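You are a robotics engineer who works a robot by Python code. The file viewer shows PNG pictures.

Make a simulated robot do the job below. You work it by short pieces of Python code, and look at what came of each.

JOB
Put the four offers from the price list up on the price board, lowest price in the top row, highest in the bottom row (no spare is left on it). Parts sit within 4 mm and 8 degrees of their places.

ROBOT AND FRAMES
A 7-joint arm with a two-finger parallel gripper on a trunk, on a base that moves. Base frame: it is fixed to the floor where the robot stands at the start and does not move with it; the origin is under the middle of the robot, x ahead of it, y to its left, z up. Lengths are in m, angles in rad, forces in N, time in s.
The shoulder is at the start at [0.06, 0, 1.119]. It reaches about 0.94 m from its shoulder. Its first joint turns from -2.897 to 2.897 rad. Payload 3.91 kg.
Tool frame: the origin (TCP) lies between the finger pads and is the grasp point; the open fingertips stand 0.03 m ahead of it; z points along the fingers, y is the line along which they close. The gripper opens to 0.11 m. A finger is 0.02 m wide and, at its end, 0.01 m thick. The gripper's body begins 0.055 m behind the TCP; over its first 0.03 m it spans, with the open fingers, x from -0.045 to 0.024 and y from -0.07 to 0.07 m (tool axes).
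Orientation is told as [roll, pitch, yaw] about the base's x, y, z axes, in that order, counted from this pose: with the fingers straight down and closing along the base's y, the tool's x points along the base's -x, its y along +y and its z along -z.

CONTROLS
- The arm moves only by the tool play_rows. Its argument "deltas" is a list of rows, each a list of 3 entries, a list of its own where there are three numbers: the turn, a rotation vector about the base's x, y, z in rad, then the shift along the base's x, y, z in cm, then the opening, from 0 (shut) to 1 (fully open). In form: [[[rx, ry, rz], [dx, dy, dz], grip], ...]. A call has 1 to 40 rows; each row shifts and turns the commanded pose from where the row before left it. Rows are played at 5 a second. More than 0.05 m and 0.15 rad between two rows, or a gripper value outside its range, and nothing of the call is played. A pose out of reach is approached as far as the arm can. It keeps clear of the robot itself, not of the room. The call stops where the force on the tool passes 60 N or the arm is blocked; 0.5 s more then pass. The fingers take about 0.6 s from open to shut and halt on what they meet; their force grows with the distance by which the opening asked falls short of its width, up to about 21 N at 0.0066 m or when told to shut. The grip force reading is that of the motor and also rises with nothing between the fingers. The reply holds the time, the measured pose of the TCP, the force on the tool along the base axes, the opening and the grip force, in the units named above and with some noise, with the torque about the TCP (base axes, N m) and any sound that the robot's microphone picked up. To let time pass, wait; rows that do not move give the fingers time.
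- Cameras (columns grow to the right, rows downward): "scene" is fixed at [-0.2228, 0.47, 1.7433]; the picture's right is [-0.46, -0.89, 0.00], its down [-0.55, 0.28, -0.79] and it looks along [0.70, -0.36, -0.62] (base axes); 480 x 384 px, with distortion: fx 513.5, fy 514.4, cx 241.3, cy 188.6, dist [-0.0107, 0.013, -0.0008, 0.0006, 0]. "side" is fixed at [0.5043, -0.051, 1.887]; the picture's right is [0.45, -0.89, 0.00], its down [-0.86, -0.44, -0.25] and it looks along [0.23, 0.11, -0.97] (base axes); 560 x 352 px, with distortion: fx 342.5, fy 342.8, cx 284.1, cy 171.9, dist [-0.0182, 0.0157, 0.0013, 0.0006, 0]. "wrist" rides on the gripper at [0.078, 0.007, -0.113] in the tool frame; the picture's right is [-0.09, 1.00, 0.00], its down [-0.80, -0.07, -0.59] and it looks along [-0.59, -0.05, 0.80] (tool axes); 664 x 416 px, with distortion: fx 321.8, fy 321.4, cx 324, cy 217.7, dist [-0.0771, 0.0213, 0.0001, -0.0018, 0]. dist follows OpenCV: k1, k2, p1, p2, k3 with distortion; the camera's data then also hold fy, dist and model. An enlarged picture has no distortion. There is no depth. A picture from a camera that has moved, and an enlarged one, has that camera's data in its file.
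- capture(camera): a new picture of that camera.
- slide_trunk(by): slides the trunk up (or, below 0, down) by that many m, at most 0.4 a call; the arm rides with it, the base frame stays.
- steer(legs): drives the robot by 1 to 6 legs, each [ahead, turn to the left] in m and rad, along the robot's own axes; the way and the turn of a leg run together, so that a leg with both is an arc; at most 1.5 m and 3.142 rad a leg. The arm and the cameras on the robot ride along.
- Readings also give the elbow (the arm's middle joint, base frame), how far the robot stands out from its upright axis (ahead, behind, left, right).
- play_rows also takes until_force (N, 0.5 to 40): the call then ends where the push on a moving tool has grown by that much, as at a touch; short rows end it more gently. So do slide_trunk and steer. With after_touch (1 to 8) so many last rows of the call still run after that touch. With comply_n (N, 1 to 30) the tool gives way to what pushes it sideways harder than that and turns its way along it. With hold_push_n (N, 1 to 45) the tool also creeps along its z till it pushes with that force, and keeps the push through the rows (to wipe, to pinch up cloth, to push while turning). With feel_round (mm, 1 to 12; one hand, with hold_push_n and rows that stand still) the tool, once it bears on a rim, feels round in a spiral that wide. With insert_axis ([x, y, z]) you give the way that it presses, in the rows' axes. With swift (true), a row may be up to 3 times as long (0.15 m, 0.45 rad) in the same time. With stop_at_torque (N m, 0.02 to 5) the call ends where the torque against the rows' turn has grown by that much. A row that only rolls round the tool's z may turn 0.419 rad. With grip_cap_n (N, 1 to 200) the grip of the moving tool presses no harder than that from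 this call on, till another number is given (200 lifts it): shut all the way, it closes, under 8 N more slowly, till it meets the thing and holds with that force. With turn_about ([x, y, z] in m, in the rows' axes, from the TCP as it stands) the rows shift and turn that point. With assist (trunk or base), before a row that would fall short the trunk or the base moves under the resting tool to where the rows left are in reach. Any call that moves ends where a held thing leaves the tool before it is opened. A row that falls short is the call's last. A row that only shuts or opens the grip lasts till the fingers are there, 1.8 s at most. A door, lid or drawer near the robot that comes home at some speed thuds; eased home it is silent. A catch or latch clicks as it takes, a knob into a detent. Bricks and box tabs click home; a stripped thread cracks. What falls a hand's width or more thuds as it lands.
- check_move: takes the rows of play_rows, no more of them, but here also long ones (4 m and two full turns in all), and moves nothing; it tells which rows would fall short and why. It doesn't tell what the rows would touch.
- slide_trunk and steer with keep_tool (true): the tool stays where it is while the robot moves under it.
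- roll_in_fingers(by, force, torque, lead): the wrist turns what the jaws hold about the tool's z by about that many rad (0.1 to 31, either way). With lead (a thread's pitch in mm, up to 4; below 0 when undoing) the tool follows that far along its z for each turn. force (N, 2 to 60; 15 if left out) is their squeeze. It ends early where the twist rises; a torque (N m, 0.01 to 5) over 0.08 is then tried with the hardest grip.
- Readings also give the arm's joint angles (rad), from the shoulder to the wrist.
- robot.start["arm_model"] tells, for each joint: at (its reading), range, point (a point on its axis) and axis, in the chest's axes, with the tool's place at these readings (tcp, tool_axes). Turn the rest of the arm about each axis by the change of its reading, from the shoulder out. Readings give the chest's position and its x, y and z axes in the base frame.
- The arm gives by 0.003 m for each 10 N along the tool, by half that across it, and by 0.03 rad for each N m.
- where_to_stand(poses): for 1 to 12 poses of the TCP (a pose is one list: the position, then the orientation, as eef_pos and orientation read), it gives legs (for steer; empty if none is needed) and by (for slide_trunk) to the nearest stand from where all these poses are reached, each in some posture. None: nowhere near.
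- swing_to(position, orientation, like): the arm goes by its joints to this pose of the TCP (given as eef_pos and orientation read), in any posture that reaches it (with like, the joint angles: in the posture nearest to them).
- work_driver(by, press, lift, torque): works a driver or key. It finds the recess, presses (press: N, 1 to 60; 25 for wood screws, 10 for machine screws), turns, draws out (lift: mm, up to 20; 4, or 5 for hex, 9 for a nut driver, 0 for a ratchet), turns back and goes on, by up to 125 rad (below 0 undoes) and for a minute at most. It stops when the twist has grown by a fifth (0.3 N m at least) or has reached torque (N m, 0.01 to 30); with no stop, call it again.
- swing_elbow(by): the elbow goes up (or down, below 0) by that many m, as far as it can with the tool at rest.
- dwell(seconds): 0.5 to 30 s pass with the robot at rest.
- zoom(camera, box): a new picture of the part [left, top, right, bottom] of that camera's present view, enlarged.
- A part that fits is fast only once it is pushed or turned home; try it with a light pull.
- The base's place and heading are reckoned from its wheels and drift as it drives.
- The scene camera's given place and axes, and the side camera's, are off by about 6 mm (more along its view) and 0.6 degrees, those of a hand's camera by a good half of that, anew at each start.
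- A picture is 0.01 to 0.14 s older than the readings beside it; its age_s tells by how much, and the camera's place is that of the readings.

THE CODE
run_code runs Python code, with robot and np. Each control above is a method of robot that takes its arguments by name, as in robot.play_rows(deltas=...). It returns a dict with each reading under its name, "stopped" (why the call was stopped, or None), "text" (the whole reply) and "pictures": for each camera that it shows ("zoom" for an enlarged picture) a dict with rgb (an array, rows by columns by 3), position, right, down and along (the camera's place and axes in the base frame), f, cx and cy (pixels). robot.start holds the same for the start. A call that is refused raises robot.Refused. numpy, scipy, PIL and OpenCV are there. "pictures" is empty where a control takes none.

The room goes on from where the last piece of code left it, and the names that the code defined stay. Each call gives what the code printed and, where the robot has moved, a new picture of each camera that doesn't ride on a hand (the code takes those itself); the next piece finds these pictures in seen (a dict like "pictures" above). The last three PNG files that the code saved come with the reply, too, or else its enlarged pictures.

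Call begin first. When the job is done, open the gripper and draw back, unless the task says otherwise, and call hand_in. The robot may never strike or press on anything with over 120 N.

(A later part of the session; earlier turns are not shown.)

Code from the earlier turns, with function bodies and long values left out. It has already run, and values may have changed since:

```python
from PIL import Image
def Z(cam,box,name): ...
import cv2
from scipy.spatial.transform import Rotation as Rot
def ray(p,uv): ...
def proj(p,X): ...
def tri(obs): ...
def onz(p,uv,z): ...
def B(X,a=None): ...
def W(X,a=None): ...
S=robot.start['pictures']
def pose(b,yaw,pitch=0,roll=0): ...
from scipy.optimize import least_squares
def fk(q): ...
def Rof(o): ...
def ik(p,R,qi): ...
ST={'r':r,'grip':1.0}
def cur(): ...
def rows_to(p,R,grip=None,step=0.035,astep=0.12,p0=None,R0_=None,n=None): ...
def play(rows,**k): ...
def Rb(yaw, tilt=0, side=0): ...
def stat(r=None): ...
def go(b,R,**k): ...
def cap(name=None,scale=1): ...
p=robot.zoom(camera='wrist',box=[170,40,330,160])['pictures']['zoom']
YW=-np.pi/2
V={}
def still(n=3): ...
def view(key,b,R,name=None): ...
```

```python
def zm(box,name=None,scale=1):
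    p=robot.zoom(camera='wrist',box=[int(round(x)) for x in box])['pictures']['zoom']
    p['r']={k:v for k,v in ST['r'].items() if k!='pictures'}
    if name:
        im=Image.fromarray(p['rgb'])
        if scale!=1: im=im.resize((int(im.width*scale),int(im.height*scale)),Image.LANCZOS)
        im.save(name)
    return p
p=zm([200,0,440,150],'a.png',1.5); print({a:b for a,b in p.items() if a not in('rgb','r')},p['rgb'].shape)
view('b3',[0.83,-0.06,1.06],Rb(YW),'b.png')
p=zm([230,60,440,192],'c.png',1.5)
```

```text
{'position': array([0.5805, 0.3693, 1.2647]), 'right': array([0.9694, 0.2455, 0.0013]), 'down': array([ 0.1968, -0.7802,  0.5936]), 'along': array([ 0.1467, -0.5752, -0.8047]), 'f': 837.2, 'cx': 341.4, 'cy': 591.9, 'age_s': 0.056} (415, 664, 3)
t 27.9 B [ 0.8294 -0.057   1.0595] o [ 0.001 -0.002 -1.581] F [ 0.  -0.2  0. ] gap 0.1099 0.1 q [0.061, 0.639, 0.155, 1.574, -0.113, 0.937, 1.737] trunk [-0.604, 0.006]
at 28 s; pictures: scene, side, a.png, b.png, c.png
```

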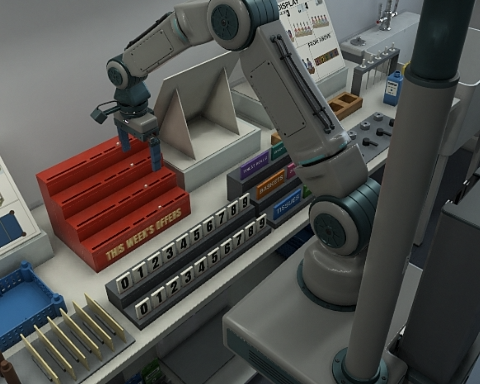

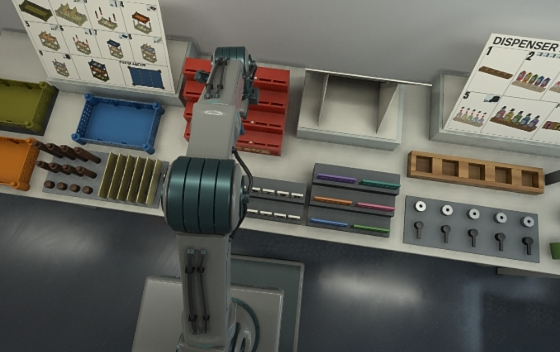

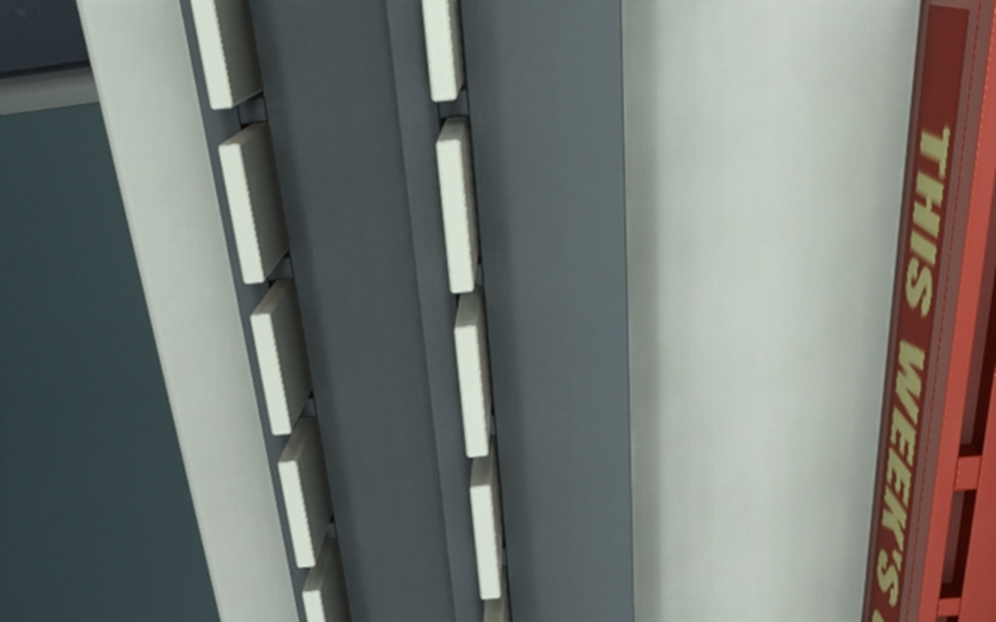

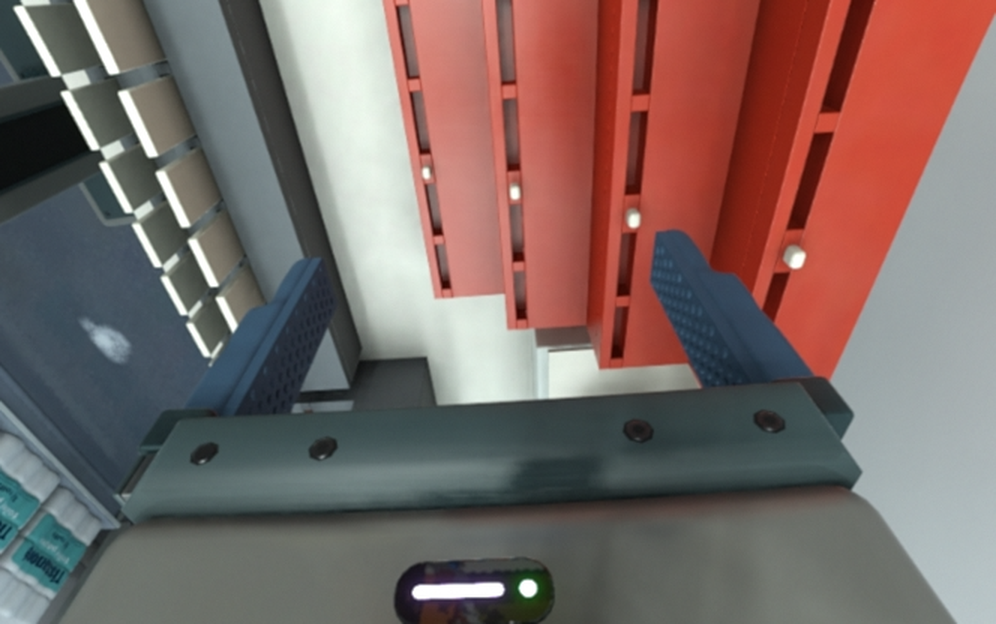

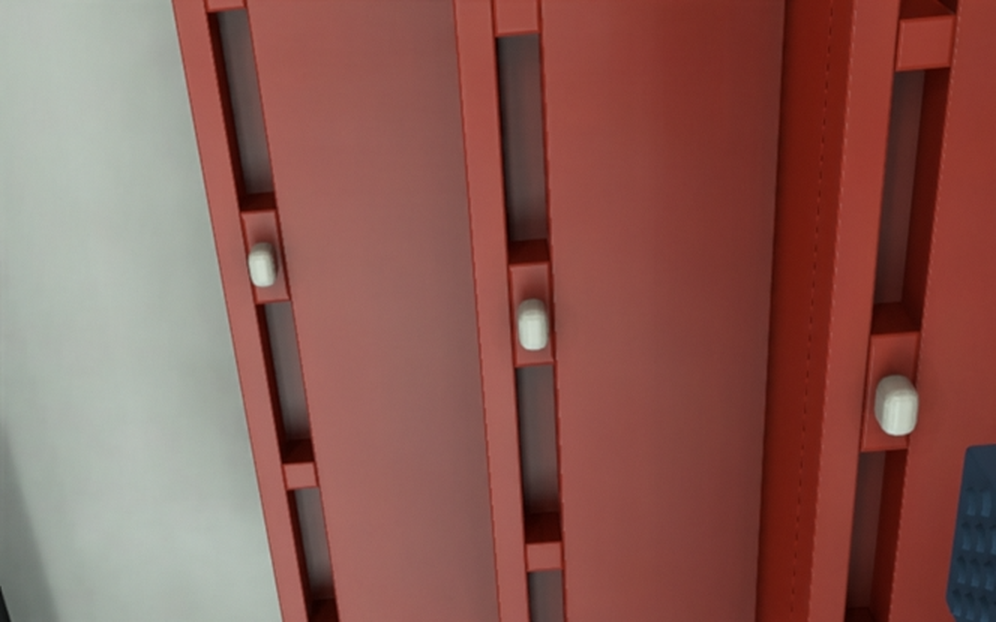

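```python
def he(p):
    r=p['r']; Rt=Rof(r['orientation']); return Rt.T@(p['position']-np.array(r['eef_pos'])), Rt.T@np.stack([p['right'],p['down'],p['along']],1)
for k in V: t,Rc=he(V[k]); print(k,t,Rot.from_matrix(Rc).as_rotvec())
print(B(onz(S['side'],(176,96),0.895)))
def survey(key,b,R):
    go(b,R); still(4); stat()
    p=cap(); p['r']={k:v for k,v in ST['r'].items() if k!='pictures'}
    p['z']=[zm(bx) for bx in ([100,0,340,150],[300,0,540,150],[100,125,340,275],[300,125,540,275])]
    V[key]=p
survey('c1',[0.83,-0.06,1.06],Rb(YW))
survey('c2',[0.87,-0.09,1.10],Rb(YW))
survey('c3',[0.87,0.04,1.10],Rb(YW))
survey('c4',[0.80,-0.06,1.12],Rb(-0.8,0.1))
survey('c5',[0.80,-0.08,1.10],Rb(0,0.15))
survey('c6',[0.80,0.05,1.10],Rb(0,0.15))
survey('c7',[0.76,-0.08,1.02],Rb(0,0.4))
survey('c8',[0.80,-0.08,1.14],Rb(0.8,0.0))
survey('c9',[0.83,-0.06,1.15],Rb(1.57,0.0,-0.1))
def sheet(keys,name,cols=3):
    ims=[V[k]['rgb'] if isinstance(k,str) else k for k in keys]
    while len(ims)%cols: ims.append(ims[0]*0)
    Image.fromarray(np.vstack([np.hstack(ims[i:i+cols]) for i in range(0,len(ims),cols)])).save(name)
sheet(['c%d'%i for i in range(1,10)],'a.png')
```

```text
b1 [ 0.0776  0.0067 -0.1145] [-0.4811 -0.5278  1.5974]
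b2 [ 0.0787  0.0083 -0.1145] [-0.4804 -0.5245  1.5972]
b3 [ 0.0793  0.0061 -0.1135] [-0.4775 -0.5253  1.5942]
[0.9211 0.1956 0.895 ]
t 29.3 B [ 0.8302 -0.0595  1.0604] o [ 0.    0.   -1.57] F [-0.2  0.4 -0.6] gap 0.1099 0.0 q [0.07, 0.639, 0.155, 1.571, -0.115, 0.941, 1.719] trunk [-0.604, 0.006]
t 31.1 B [ 0.8689 -0.0933  1.1005] o [ 0.    0.   -1.57] F [ 1.1 -0.1  0.1] gap 0.1099 0.1 q [0.113, 0.682, 0.148, 1.365, -0.105, 1.103, 1.646] trunk [-0.604, 0.006]
t 33.3 B [0.8704 0.0411 1.1006] o [ 0.    0.   -1.57] F [ 0.1 -0.  -0.6] gap 0.1099 0.0 q [-0.094, 0.733, 0.178, 1.278, -0.131, 1.143, 1.878] trunk [-0.604, 0.006]
t 36.1 B [ 0.8028 -0.0602  1.1202] o [ 0.072 -0.071 -0.8  ] F [-0.1  0.7  0.8] gap 0.1099 0.0 q [0.208, 0.466, 0.333, 1.705, -0.206, 0.901, 1.03] trunk [-0.604, 0.006]
t 38.9 B [ 0.8002 -0.081   1.1004] o [ 0.003 -0.149 -0.001] F [0.  0.4 0.8] gap 0.1099 0.2 q [0.391, 0.49, 0.515, 1.78, -0.342, 0.805, 0.305] trunk [-0.604, 0.006]
t 41.1 B [0.7994 0.051  1.0995] o [-0.004 -0.155 -0.002] F [-0.6  0.   0.5] gap 0.1099 0.1 q [0.091, 0.531, 0.48, 1.707, -0.393, 0.848, 0.586] trunk [-0.604, 0.006]
t 43.6 B [ 0.7586 -0.0796  1.0194] o [-0.002 -0.391  0.002] F [0.3 0.1 0.8] gap 0.1099 0.0 q [0.201, 0.445, 0.25, 2.159, -0.656, 0.195, 0.651] trunk [-0.604, 0.006]
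t 46.7 B [ 0.8013 -0.0805  1.1388] o [-0.001 -0.002  0.796] F [-0.  -0.4  0.2] gap 0.1099 0.1 q [0.572, 0.6, 0.834, 1.609, -0.478, 1.145, -0.396] trunk [-0.604, 0.006]
t 49.5 B [ 0.8311 -0.0589  1.1524] o [0.002 0.098 1.573] F [ 0.3  0.4 -0.1] gap 0.1099 0.0 q [0.506, 0.719, 0.946, 1.456, -0.681, 1.321, -1.025] trunk [-0.604, 0.006]
at 50 s; pictures: scene, side, a.png
```

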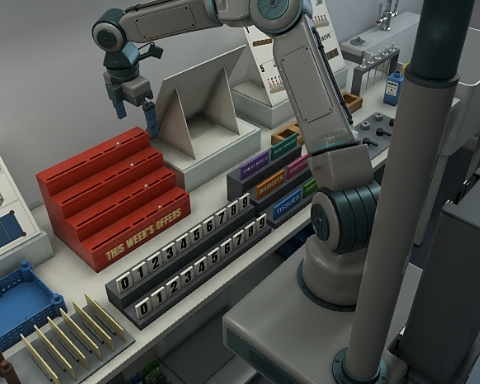

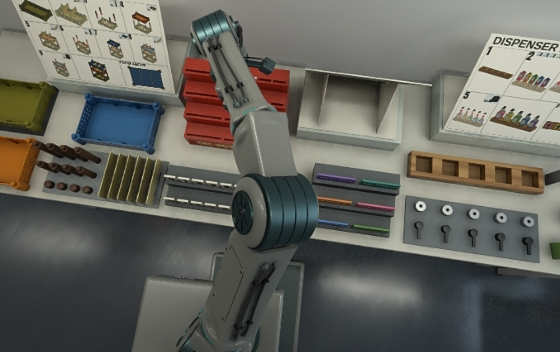

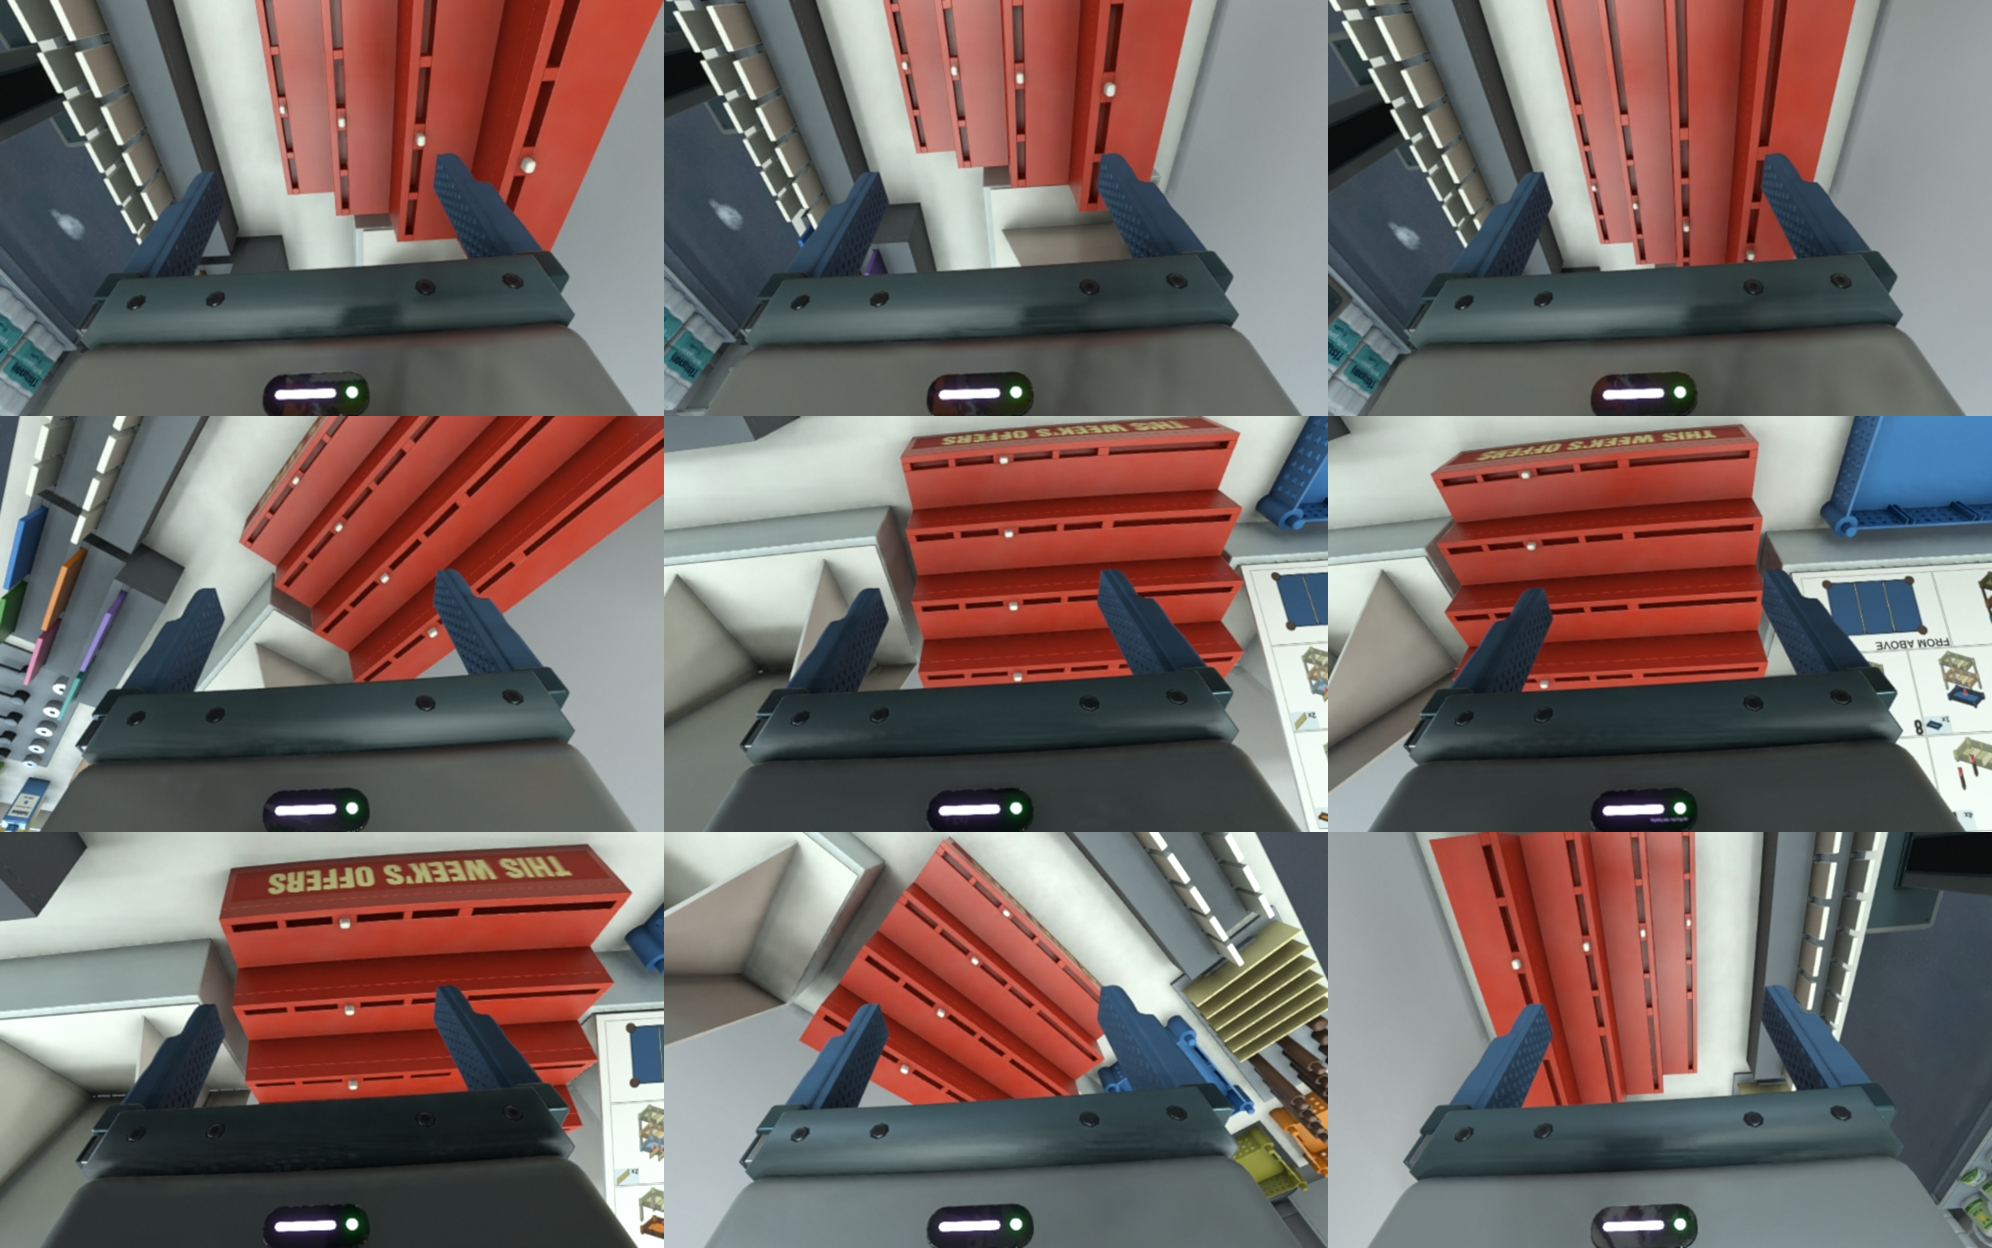

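```python
from scipy import ndimage as ndi
dots0={'c1':[(283,109),(341,122),(421,141),(528,165)],'c2':[(241,65),(290,71),(356,78),(446,89)],'c3':[(266,188),(307,206),(359,228),(422,256)],
'c4':[(296,65),(339,111),(385,162),(433,217)],'c5':[(340,44),(345,117),(349,189),(354,261)],'c6':[(197,59),(203,130),None,(217,268)],
'c7':[(345,91),(350,178),(353,252),None],'c8':[(342,80),(311,129),(277,181),(240,237)],'c9':[(360,90),(314,101),(258,115),(188,132)]}
def finddot(p,uv):
    o,d=ray(p,uv); best=None
    for z in p['z']:
        q=proj(z,o+d*0.2)[0]; m=min(q[0],664-q[0],q[1],415-q[1])
        if best is None or m>best[0]: best=(m,z,q)
    m,z,q=best
    if m<14: return None
    im=z['rgb'].astype(float); x0,y0=int(max(q[0]-30,0)),int(max(q[1]-30,0))
    sub=im[y0:int(q[1]+30),x0:int(q[0]+30)]
    g=sub[...,1]/(sub[...,0]+1)
    lab,n=ndi.label((g>0.72)&(sub[...,0]>70))
    if n==0: return None
    cs=ndi.center_of_mass(lab>0,lab,range(1,n+1)); sz=ndi.sum(lab>0,lab,range(1,n+1))
    i=np.argmin([np.hypot(c[1]+x0-q[0],c[0]+y0-q[1])+(1e3 if s<40 else 0) for c,s in zip(cs,sz)])
    return z,(cs[i][1]+x0,cs[i][0]+y0),sz[i]
OB=[]
for k,l in dots0.items():
    for j,uv in enumerate(l):
        if uv is None: continue
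        f=finddot(V[k],uv)
        if f: OB.append((k,j,f[0],f[1])); 
print(len(OB))
for k in dots0:
    t,Rc=he(V[k]); print(k,t,Rot.from_matrix(Rc).as_rotvec(), np.abs(V[k]['position']-V[k]['z'][3]['position']).max())
TC=np.mean([he(V[k])[0] for k in V],0); RC=Rot.from_matrix([he(V[k])[1] for k in V]).mean().as_matrix(); print(TC,RC)
def campose(p,src):
    if src=='cam':
        return np.array(p['position']),Rot.from_matrix(np.stack([p['right'],p['down'],p['along']],1)).as_matrix()
    r=p['r']; Rt=Rof(r['orientation']); return np.array(r['eef_pos'])+Rt@TC,Rt@RC
def corr(p,h,src='cam'):
    o,R=campose(p,src); q=dict(p); q['position']=o+R@h[:3]; R=R@Rot.from_rotvec(h[3:6]).as_matrix()
    q['right'],q['down'],q['along']=R.T; return q
for src in ('cam','eef'):
    X0=np.array([tri([(z,uv) for k,j,z,uv in OB if j==i])[0] for i in range(4)])
    def f(x):
        X=x[6:].reshape(4,3); return np.concatenate([proj(corr(z,x[:6],src),X[j])[0]-uv for k,j,z,uv in OB])
    s=least_squares(f,np.r_[np.zeros(6),X0.ravel()],x_scale=1e-3)
    print(src,'rms0',np.sqrt(np.mean(f(np.r_[np.zeros(6),X0.ravel()])**2)),'rms',np.sqrt(np.mean(s.fun**2)),s.x[:6]); print(B(s.x[6:].reshape(4,3)))
    if src=='cam': HE=s.x[:6]; print(s.fun.reshape(-1,2).round(1).T)
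```

```text
34
c1 [ 0.0778  0.0066 -0.1151] [-0.4834 -0.5272  1.5964] 0.0
c2 [ 0.0797  0.0037 -0.1142] [-0.4828 -0.5263  1.5942] 0.0
c3 [ 0.0787  0.0058 -0.114 ] [-0.4816 -0.5268  1.5966] 0.0
c4 [ 0.0788  0.0061 -0.1146] [-0.4822 -0.5282  1.5966] 0.0
c5 [ 0.0782  0.0064 -0.1142] [-0.4804 -0.5253  1.5974] 0.0
c6 [ 0.0794  0.0073 -0.1145] [-0.4791 -0.524   1.5956] 0.0
c7 [ 0.079   0.0059 -0.1137] [-0.4841 -0.5274  1.5964] 0.0
c8 [ 0.0793  0.0079 -0.1151] [-0.4819 -0.5247  1.595 ] 0.0
c9 [ 0.0783  0.0086 -0.1135] [-0.481  -0.5273  1.596 ] 0.0
[ 0.0787  0.0066 -0.1143] [[-0.0872 -0.8012 -0.592 ]
 [ 0.9962 -0.0698 -0.0523]
 [ 0.0006 -0.5943  0.8042]]
cam rms0 4.599792136180697 rms 2.0571125129520635 [ 0.0008 -0.0027 -0.0043 -0.0067 -0.0054 -0.0039]
[[ 0.7909 -0.0647  0.8969]
 [ 0.8409 -0.0652  0.9385]
 [ 0.8909 -0.0657  0.9806]
 [ 0.941  -0.0659  1.0223]]
[[-3.  -3.9 -4.4 -4.7  4.7  4.7  4.5  5.3  1.   0.4 -0.1 -1.   1.7  1.4  1.5  1.9  0.2 -0.1 -0.3  0.1 -3.6 -3.4 -2.9 -0.  -0.1 -0.  -0.3 -0.6 -1.2 -0.8  2.4
   1.8  0.9  0.6]
 [-1.8 -1.8 -0.9 -1.5 -0.1  0.2  1.6  1.9  0.3  0.1  0.4 -0.9 -1.5 -1.5 -1.1 -1.3 -3.  -2.2 -1.1 -1.3  2.2  2.4  2.8  0.6  0.4  0.9  1.1  1.2  1.7  1.6 -0.4
  -0.1  0.4  1.2]]
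eef rms0 4.6385461299425215 rms 1.3453683878601965 [-0.0019  0.0004 -0.0065 -0.0013  0.0028  0.0019]
[[ 0.7916 -0.0645  0.8966]
 [ 0.8419 -0.0652  0.9391]
 [ 0.8922 -0.066   0.9816]
 [ 0.9425 -0.0668  1.0237]]
at 50 s; pictures: none, as the robot has not moved
```

```python
HE=s.x[:6].copy()
def C(p): return corr(p,HE,'eef')
def rect(p,z,ur,vr,res=0.0002):
    us=np.arange(ur[1],ur[0],-res); vs=np.arange(vr[1],vr[0],-res)
    Vv,U=np.meshgrid(vs,us); P=W(np.stack([U,Vv,np.full_like(U,z)],-1).reshape(-1,3))
    out=np.zeros(U.shape+(3,),np.uint8)
    for q in ([p]+p.get('z',[])):
        uv=proj(C(q),P).reshape(U.shape+(2,)).astype(np.float32)
        im=cv2.remap(q['rgb'],uv[...,0],uv[...,1],cv2.INTER_LINEAR)
        h,w=q['rgb'].shape[:2]
        m=(uv[...,0]>1)&(uv[...,0]<w-2)&(uv[...,1]>1)&(uv[...,1]<h-2); out[m]=im[m]
    return out
ims=[rect(V[k],0.8935+0.042*j,(0.7915+0.05*j-0.014,0.7915+0.05*j+0.014),(-0.16,0.17)) for j in (0,1) for k in ('c1','c3','c5','c7','c9')]
Image.fromarray(np.vstack(ims)).save('a.png'); print(ims[0].shape)
```

```text
(141, 1650, 3)
at 50 s; pictures: a.png
```

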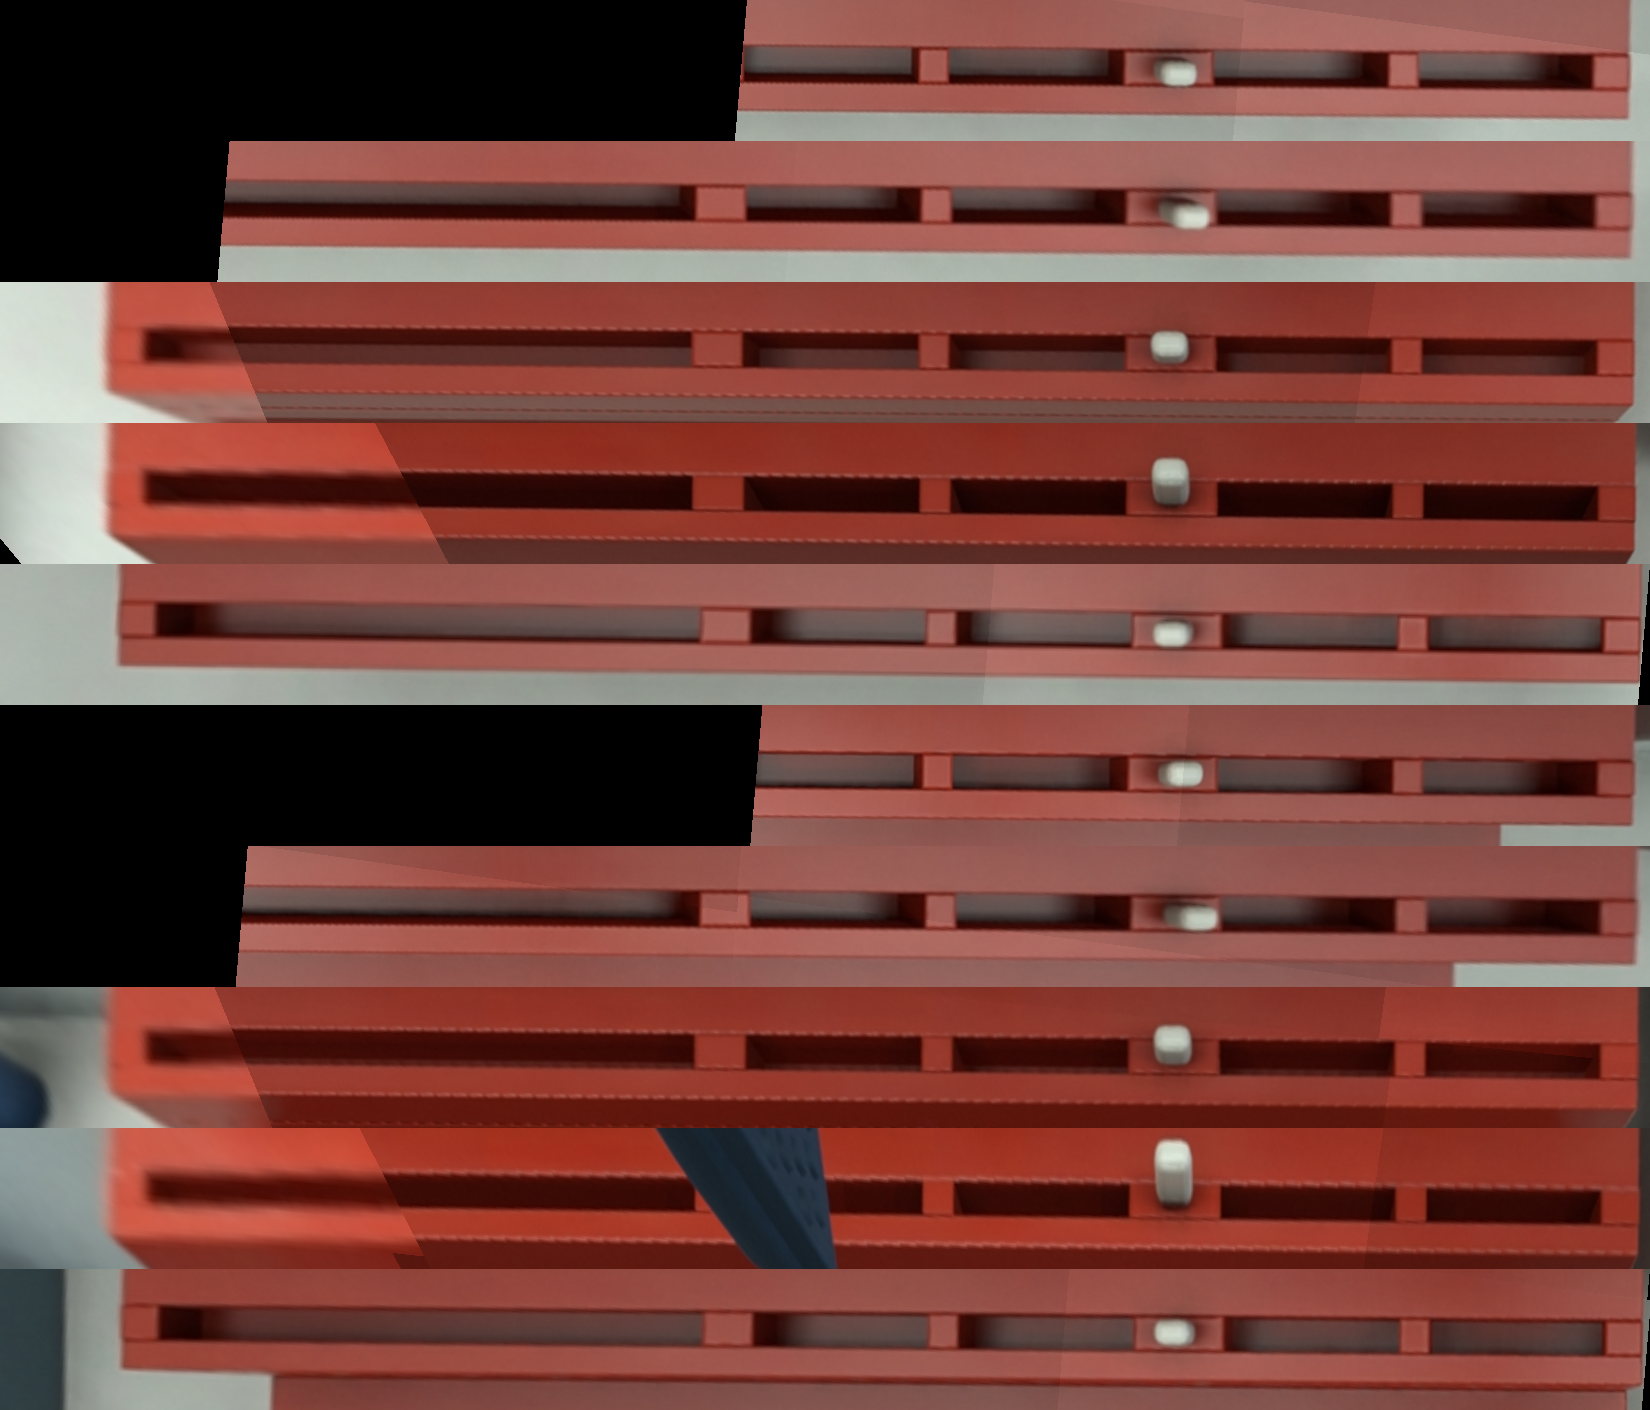

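```python
# board params: u,v,z (under dot 1), dyaw, du, dz, w, L, c1, c2, n0, n1
BP=np.array([0.7912,-0.0645,0.8928,-0.012,0.050,0.042,0.007,0.035,0.0265,0.0675,0.095,0.204])
def bslots(bp):
    L,c1,c2,n0,n1=bp[7:12]
    return [(n0,n1)]+[(c-L/2,c+L/2) for c in (c2,c1,-c1,-c2)]
def bpt(bp,loc):
    loc=np.asarray(loc,float); return W(W(loc,bp[3])+bp[:3])
def board_samples(bp,rows=range(4)):
    P=[];N=[]
    for j in rows:
        u=bp[4]*j; z=bp[5]*j; w=bp[6]/2
        for si,(a,b) in enumerate(bslots(bp)):
            for t in np.linspace(0.08,0.92,12 if si==0 else 5):
                for sg in (-1,1): P.append([u+sg*w,a+(b-a)*t,z]); N.append([sg,0,0])
            for t in (-0.55,-0.2,0.2,0.55):
                P.append([u+t*w,a,z]); N.append([0,-1,0]); P.append([u+t*w,b,z]); N.append([0,1,0])
    return bpt(bp,P),W(W(np.array(N,float),bp[3]))
def find_edges(q,P,N,chan,rng=0.0014,thr=4,check=None):
    # N points from dark to bright side; returns index, pixel, pixel normal
    im=cv2.GaussianBlur(chan.astype(np.float32),(0,0),0.8); h,w=im.shape
    T=np.cross(N,[0,0,1.]); a=proj(q,P); tt=proj(q,P+T*1e-3)-a; tt/=np.linalg.norm(tt,axis=1)[:,None]
    nn=np.stack([-tt[:,1],tt[:,0]],1); dn=np.sum((proj(q,P+N*1e-3)-a)*nn,1); nn*=np.sign(dn)[:,None]; sc=np.abs(dn)*1000
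    out=[]
    for i in range(len(P)):
        R=max(2.5,rng*sc[i])
        if not (R+4<a[i,0]<w-R-4 and R+4<a[i,1]<h-R-4) or (P[i]-q['position'])@q['along']<0.03: continue
        s=np.arange(-R-1,R+1.01,0.25)
        pr=np.mean([ndi.map_coordinates(im,[a[i,1]+s*nn[i,1]+o*tt[i,1],a[i,0]+s*nn[i,0]+o*tt[i,0]],order=1) for o in (-1.5,0,1.5)],0)
        g=(pr[4:]-pr[:-4]); s2=s[2:-2]; k=np.argmax(g)
        if g[k]<thr or k<2 or k>len(g)-3: continue
        lo,hi=max(k-5,0),min(k+6,len(g)); ww=np.clip(g[lo:hi]-0.5*g[k],0,None); so=np.sum(ww*s2[lo:hi])/ww.sum()
        uv=a[i]+so*nn[i]
        if check is not None and not check(uv,nn[i]): continue
        out.append((i,uv,nn[i]))
    if not out: return np.zeros(0,int),np.zeros((0,2)),np.zeros((0,2))
    return np.array([o[0] for o in out]),np.array([o[1] for o in out]),np.array([o[2] for o in out])
def redcheck(rgb):
    def ch(uv,n):
        for s in (3,-3):
            x,y=np.round(uv+s*n).astype(int); x=np.clip(x,0,rgb.shape[1]-1); y=np.clip(y,0,rgb.shape[0]-1); c=rgb[y,x].astype(float)
            if s>0 and not (c[0]>1.25*c[1] and c[0]>70): return False
            if s<0 and c[2]>c[0]+3: return False
        return True
    return ch
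def shift(q,d):
    q=dict(q); q['position']=q['position']+d[:3]; R=Rot.from_rotvec(d[3:6]).as_matrix()
    for k in ('right','down','along'): q[k]=R@q[k]
    return q
keys=['c%d'%i for i in range(1,10)]
x=np.r_[HE,BP,np.zeros(6*len(keys))]
for it in range(3):
    P,N=board_samples(x[6:18]); E=[]
    for ki,k in enumerate(keys):
        for z in V[k]['z']:
            q=shift(corr(z,x[:6],'eef'),x[18+6*ki:24+6*ki])
            e=find_edges(q,P,N,z['rgb'][...,0],rng=0.002 if it==0 else 0.001,check=redcheck(z['rgb']))
            if len(e[0]): E.append((ki,z,e))
    def f(x):
        P,N=board_samples(x[6:18]); res=[]
        for ki,z,(i,uv,nn) in E:
            q=shift(corr(z,x[:6],'eef'),x[18+6*ki:24+6*ki]); res.append(np.sum((proj(q,P[i])-uv)*nn,1))
        res=np.concatenate(res); res=np.sign(res)*np.sqrt(2*0.5**2*(np.sqrt(1+(res/0.5)**2)-1))
        return np.r_[res,(x[18:].reshape(-1,6)/[0.0003,0.0003,0.0003,0.001,0.001,0.001]).ravel()]
    s=least_squares(f,x,x_scale=1e-3,max_nfev=8); x=s.x
    print(it,len(s.fun),np.sqrt(np.mean(s.fun[:-54]**2)),x[:6],x[6:18])
print((x[18:].reshape(-1,6)*1000).round(2))
for ki,k in enumerate(keys):
    q=shift(corr(V[k],x[:6],'eef'),x[18+6*ki:24+6*ki]); qc=corr(V[k],x[:6],'cam')
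    print(k,(B(q['position']-qc['position'])*1000).round(2),(B(x[18+6*ki:21+6*ki])*1000).round(2))
```

```text
0 3357 0.26989859796478516 [-0.0001 -0.0031 -0.0029 -0.0059 -0.0029 -0.0001] [ 0.7923 -0.0646  0.8894 -0.0121  0.05    0.0421  0.0072  0.0351  0.0265  0.0676  0.0952  0.2043]
1 3546 0.27303135852554355 [ 0.     -0.003  -0.0031 -0.0058 -0.0031 -0.    ] [ 0.7923 -0.0646  0.8895 -0.0122  0.05    0.0421  0.0072  0.0351  0.0265  0.0676  0.0952  0.2044]
2 3546 0.2726651875775344 [ 0.     -0.003  -0.003  -0.0058 -0.0031 -0.0001] [ 0.7923 -0.0646  0.8895 -0.0121  0.05    0.0421  0.0072  0.0351  0.0265  0.0676  0.0952  0.2044]
[[ 0.3  -0.18  0.5  -0.16 -0.41 -0.46]
 [-0.49  0.36  0.04  0.73  0.51 -0.1 ]
 [ 0.14  0.06 -0.35  0.61 -0.4  -0.07]
 [ 0.19  0.11 -0.26  0.43 -1.21 -0.05]
 [ 0.12 -0.16 -0.46 -0.24  0.41 -1.48]
 [-0.13 -0.07  0.55 -1.4  -0.06  0.44]
 [ 0.22 -0.24 -0.47 -0.61 -0.1  -0.54]
 [ 0.01  0.03  0.64  0.51 -0.59  1.85]
 [-0.37  0.1  -0.19  0.01  1.1  -0.19]]
c1 [ 0.25  0.7  -0.32] [ 0.23 -0.27  0.5 ]
c2 [ 2.6  -0.51  0.12] [-0.34  0.5   0.04]
c3 [ 1.02  0.05 -0.08] [ 0.15  0.01 -0.35]
c4 [ 0.65  0.32 -0.57] [ 0.21  0.04 -0.26]
c5 [-0.44  0.03 -0.43] [ 0.06 -0.19 -0.46]
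c6 [ 0.57 -0.7   0.46] [-0.14 -0.03  0.55]
c7 [0.2  0.41 0.17] [ 0.13 -0.3  -0.47]
c8 [ 1.3  -0.51 -0.15] [0.02 0.02 0.64]
c9 [ 1.66 -0.16  0.65] [-0.32  0.22 -0.19]
at 50 s; pictures: none, as the robot has not moved
```

```python
HE=x[:6].copy(); BP=x[6:18].copy()
go([0.72,-0.02,1.15],Rb(0.3))
r=robot.slide_trunk(by=-0.08); ST['r']=r; stat()
survey('d1',[0.60,0.10,1.05],Rb(0,0.1))
survey('d2',[0.60,-0.12,1.05],Rb(0,0.1))
survey('d3',[0.60,-0.36,1.07],Rb(0,0.1))
survey('d4',[0.63,-0.33,1.08],Rb(YW))
survey('d5',[0.61,-0.14,1.02],Rb(YW))
survey('d6',[0.61,0.0,1.02],Rb(YW))
survey('d7',[0.61,0.13,1.02],Rb(YW))
sheet(['d%d'%i for i in range(1,8)],'a.png')
```

```text
t 53.8 B [ 0.719  -0.0207  1.0686] o [0.003 0.002 0.304] F [0.4 0.4 0. ] gap 0.1099 0.1 q [0.52, 0.372, 0.813, 1.871, -0.309, 1.031, 0.143] trunk [-0.524, 0.086]
t 56.2 B [0.6002 0.1017 1.055 ] o [-0.002 -0.1   -0.002] F [ 0.1  0.6 -0.2] gap 0.1099 0.2 q [0.258, 0.134, 0.857, 2.175, -0.223, 0.808, 0.766] trunk [-0.524, 0.086]
t 59.0 B [ 0.6015 -0.1226  1.0471] o [-0.002 -0.1    0.   ] F [-0.1 -0.5 -0.2] gap 0.1099 0.1 q [0.618, -0.035, 0.496, 2.344, 0.038, 0.728, -0.122] trunk [-0.524, 0.086]
t 61.9 B [ 0.5975 -0.3575  1.0686] o [ 0.003 -0.101  0.001] F [-0.1 -0.1 -0.5] gap 0.1099 0.1 q [0.995, 0.168, 0.284, 2.04, 0.024, 0.864, -0.707] trunk [-0.524, 0.086]
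t 66.1 B [ 0.6307 -0.3306  1.0816] o [ 0.001  0.003 -1.572] F [ 0.1 -0.  -0.5] gap 0.1099 0.2 q [0.693, 0.206, 0.096, 1.937, -0.019, 1.0, 1.011] trunk [-0.524, 0.086]
t 68.8 B [ 0.609  -0.1428  1.0209] o [ 0.001 -0.001 -1.572] F [0.9 0.4 0.3] gap 0.1099 0.2 q [0.396, 0.094, 0.243, 2.292, -0.031, 0.757, 1.466] trunk [-0.524, 0.086]
t 71.1 B [0.6112 0.001  1.0189] o [ 0.001 -0.001 -1.572] F [-0.2  0.1  0.2] gap 0.1099 0.1 q [0.117, 0.136, 0.391, 2.257, -0.075, 0.759, 1.923] trunk [-0.524, 0.086]
t 73.4 B [0.609  0.1316 1.0192] o [ 0.001 -0.001 -1.572] F [-0.2 -0.3  0.8] gap 0.1099 0.0 q [-0.105, 0.278, 0.529, 2.089, -0.19, 0.819, 2.346] trunk [-0.524, 0.086]
at 73 s; pictures: scene, side, a.png
```

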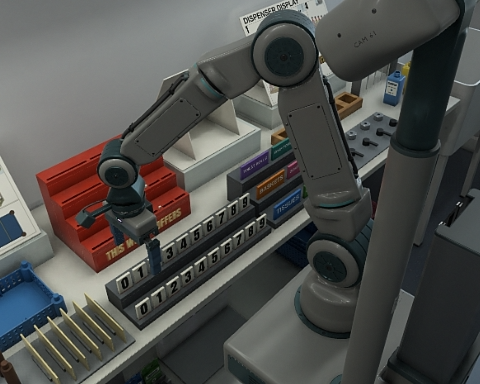

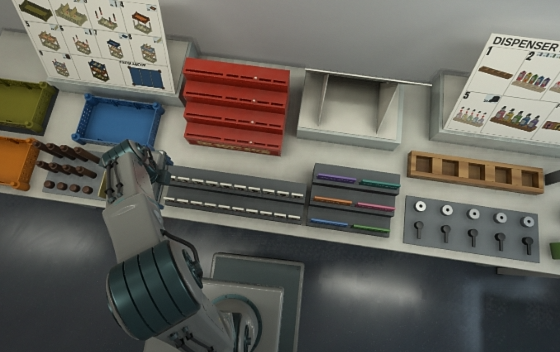

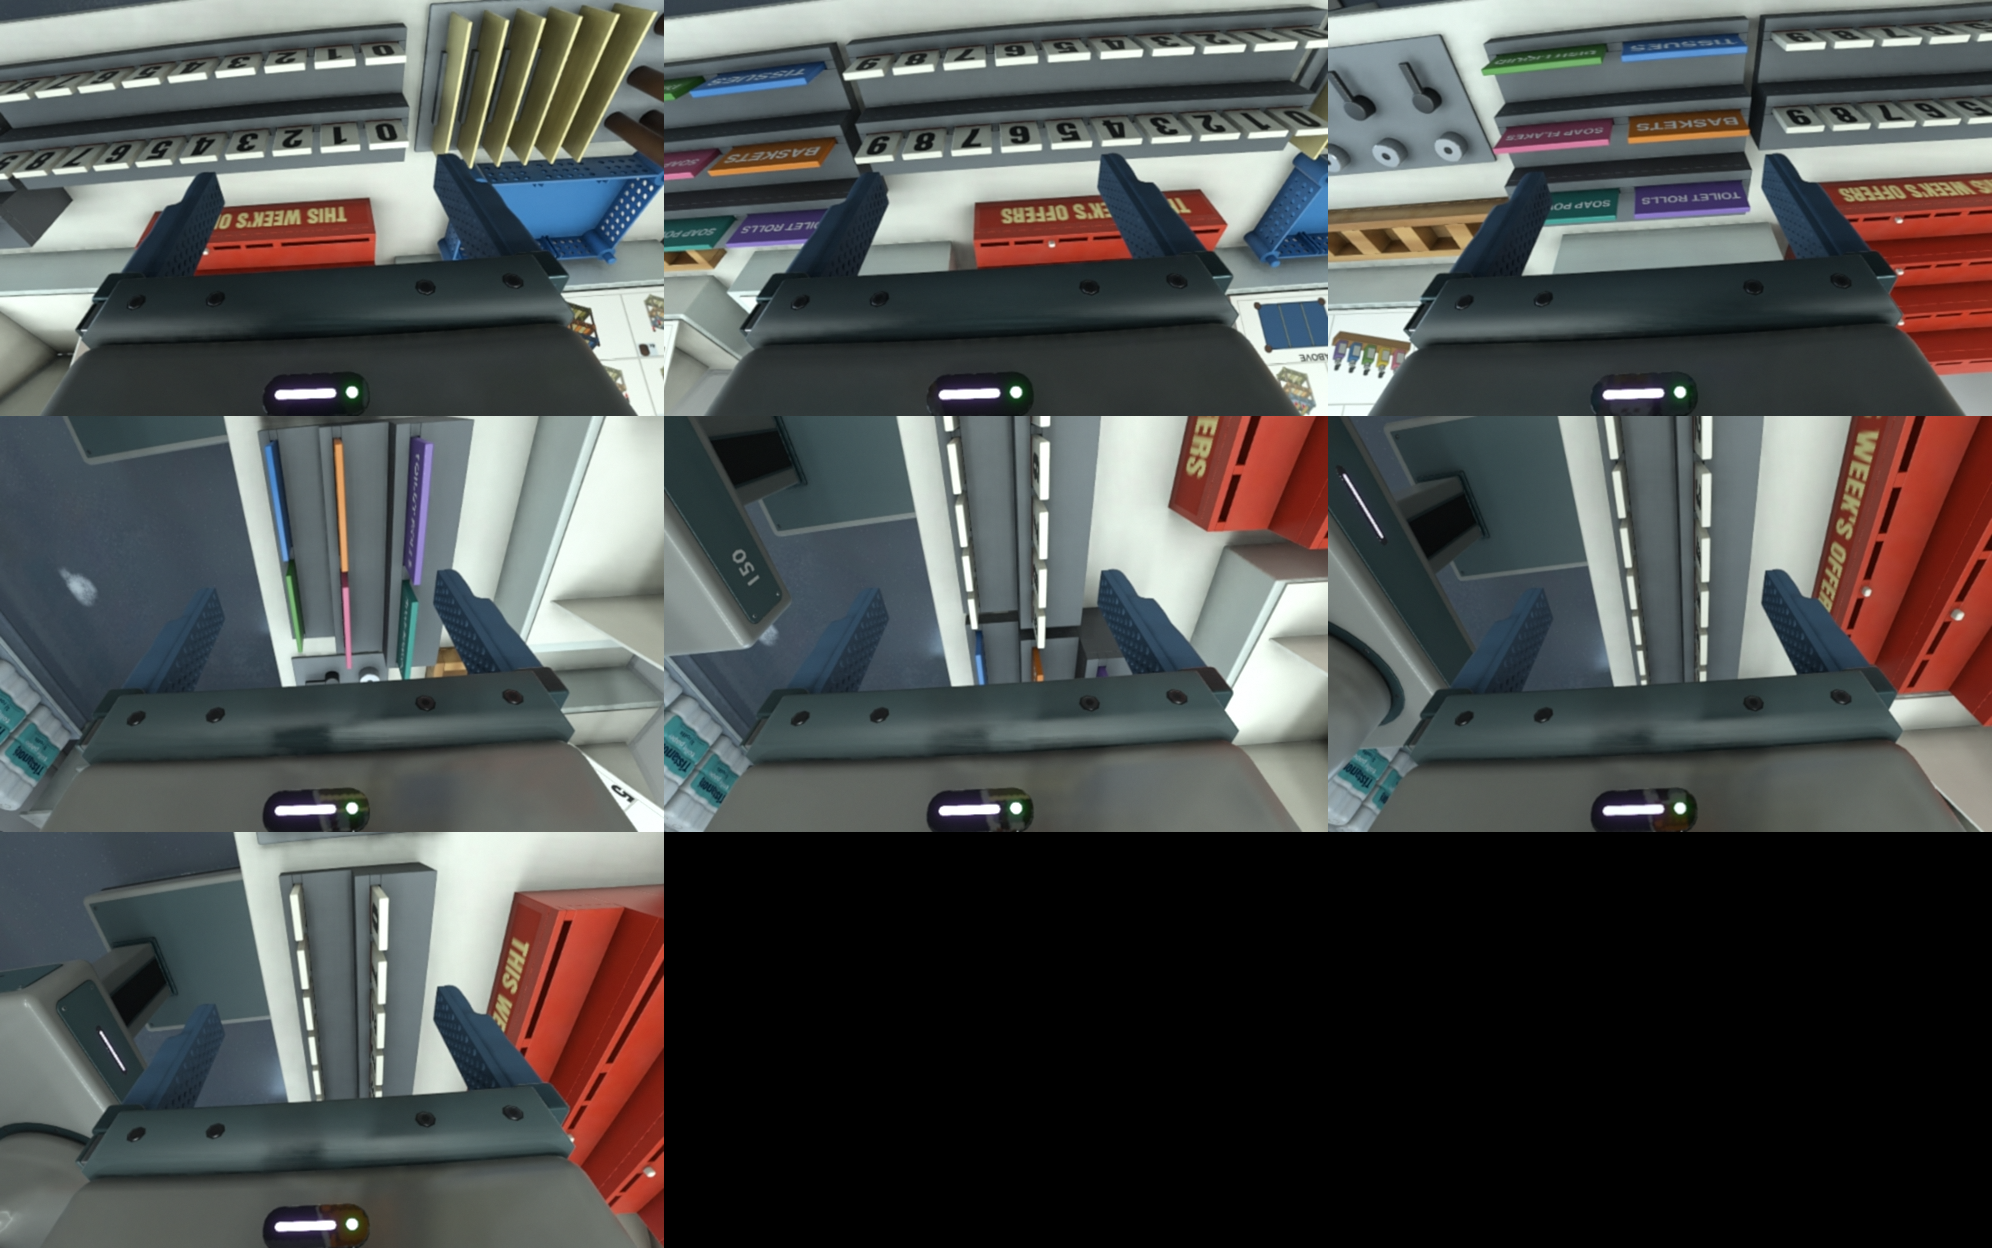

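```python
def T2(*obs):
    X,e=tri([(C(V[k]),uv) for k,uv in obs]); return B(X),e
print('0 front',T2(('d1',(401,56)),('d7',(294,56))))
print('0 back',T2(('d1',(399,143)),('d7',(383,61))))
print('toilet L',T2(('d3',(419,210)),('d4',(428,25))))
print('toilet R',T2(('d3',(307,216)),('d4',(418,167))))
print('baskets L',T2(('d3',(421,133)),('d4',(339,24))))
print('dish R',T2(('d3',(155,72)),('d4',(300,236))))
Image.fromarray(np.vstack([np.hstack([V['d1']['z'][0]['rgb'],V['d1']['z'][1]['rgb']]),np.hstack([V['d7']['z'][0]['rgb'],V['d7']['z'][1]['rgb']])])).save('a.png')
```

```text
0 front (array([0.5902, 0.1702, 0.8693]), [2.0, 2.0])
0 back (array([0.6534, 0.1666, 0.9042]), [3.5, 3.5])
toilet L (array([ 0.7065, -0.2762,  0.9498]), [1.6, 1.6])
toilet R (array([ 0.706 , -0.3832,  0.9496]), [0.5, 0.5])
baskets L (array([ 0.6468, -0.2734,  0.9141]), [0.6, 0.6])
dish R (array([ 0.5823, -0.5067,  0.8815]), [0.8, 0.8])
at 73 s; pictures: a.png
```

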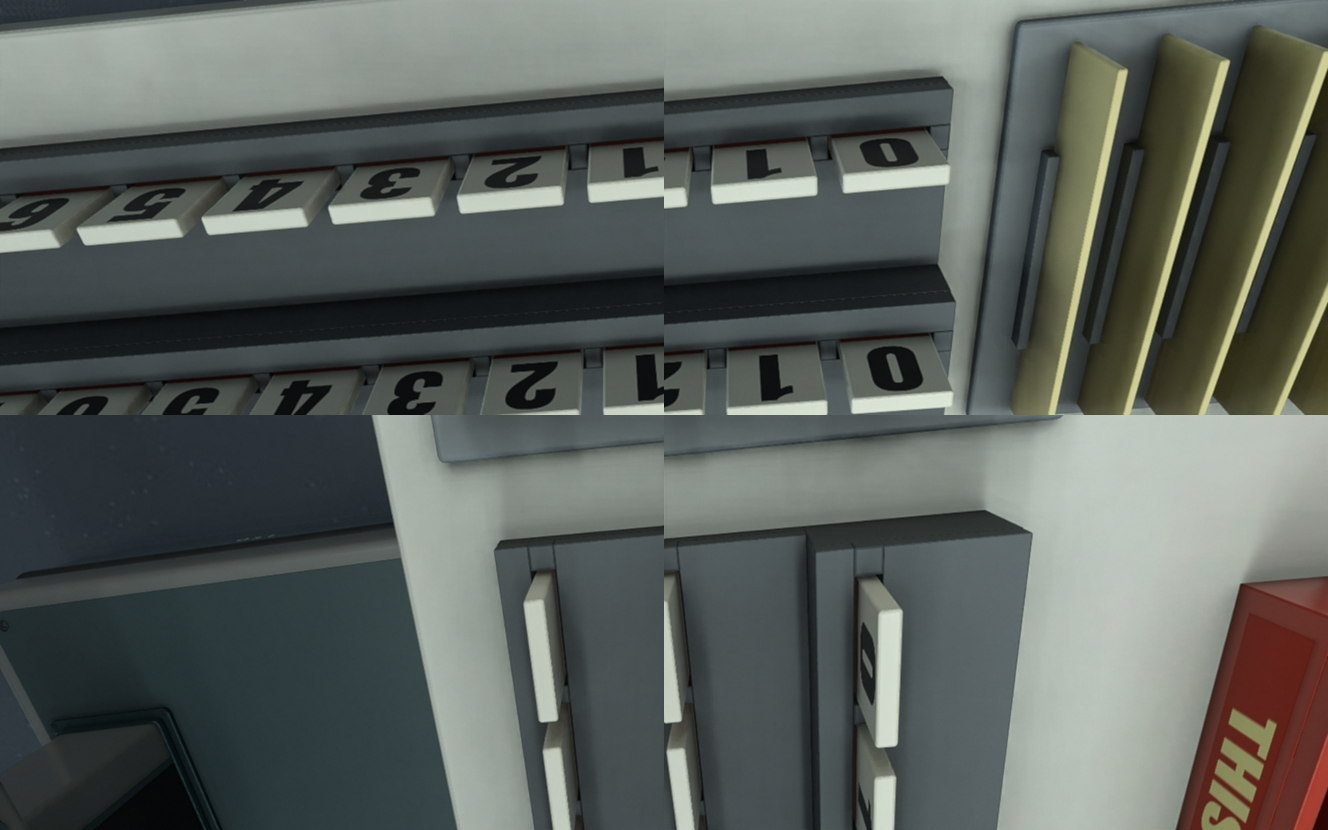

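```python
def strip(k,z,u,vr,res=0.0003,hw=0.014):
    im=rect(V[k] if isinstance(k,str) else k,z,(u-hw,u+hw),vr,res).copy()
    for v in np.arange(np.ceil(vr[0]*100),vr[1]*100):
        x=int(round((vr[1]-v/100)/res)); cv2.line(im,(x,0),(x,10 if v%5==0 else 4),(255,255,0),1)
        if v%5==0: cv2.putText(im,str(int(v)),(x+2,20),0,0.4,(255,255,0),1)
    im[im.shape[0]//2,::6]=(255,0,0); return im
ims=[strip(k,0.879,0.59,(-0.27,0.19)) for k in ('d1','d2','d5','d6','d7')]+[strip(k,0.914,0.651,(-0.27,0.19)) for k in ('d1','d2','d5','d6','d7')]
Image.fromarray(np.vstack(ims)).save('a.png')
ims=[strip(k,z,u,(-0.53,-0.25),0.0002) for z,u in ((0.879,0.585),(0.914,0.645),(0.949,0.706)) for k in ('d3','d4')]
Image.fromarray(np.vstack(ims)).save('b.png')
```

```text
at 73 s; pictures: a.png, b.png
```

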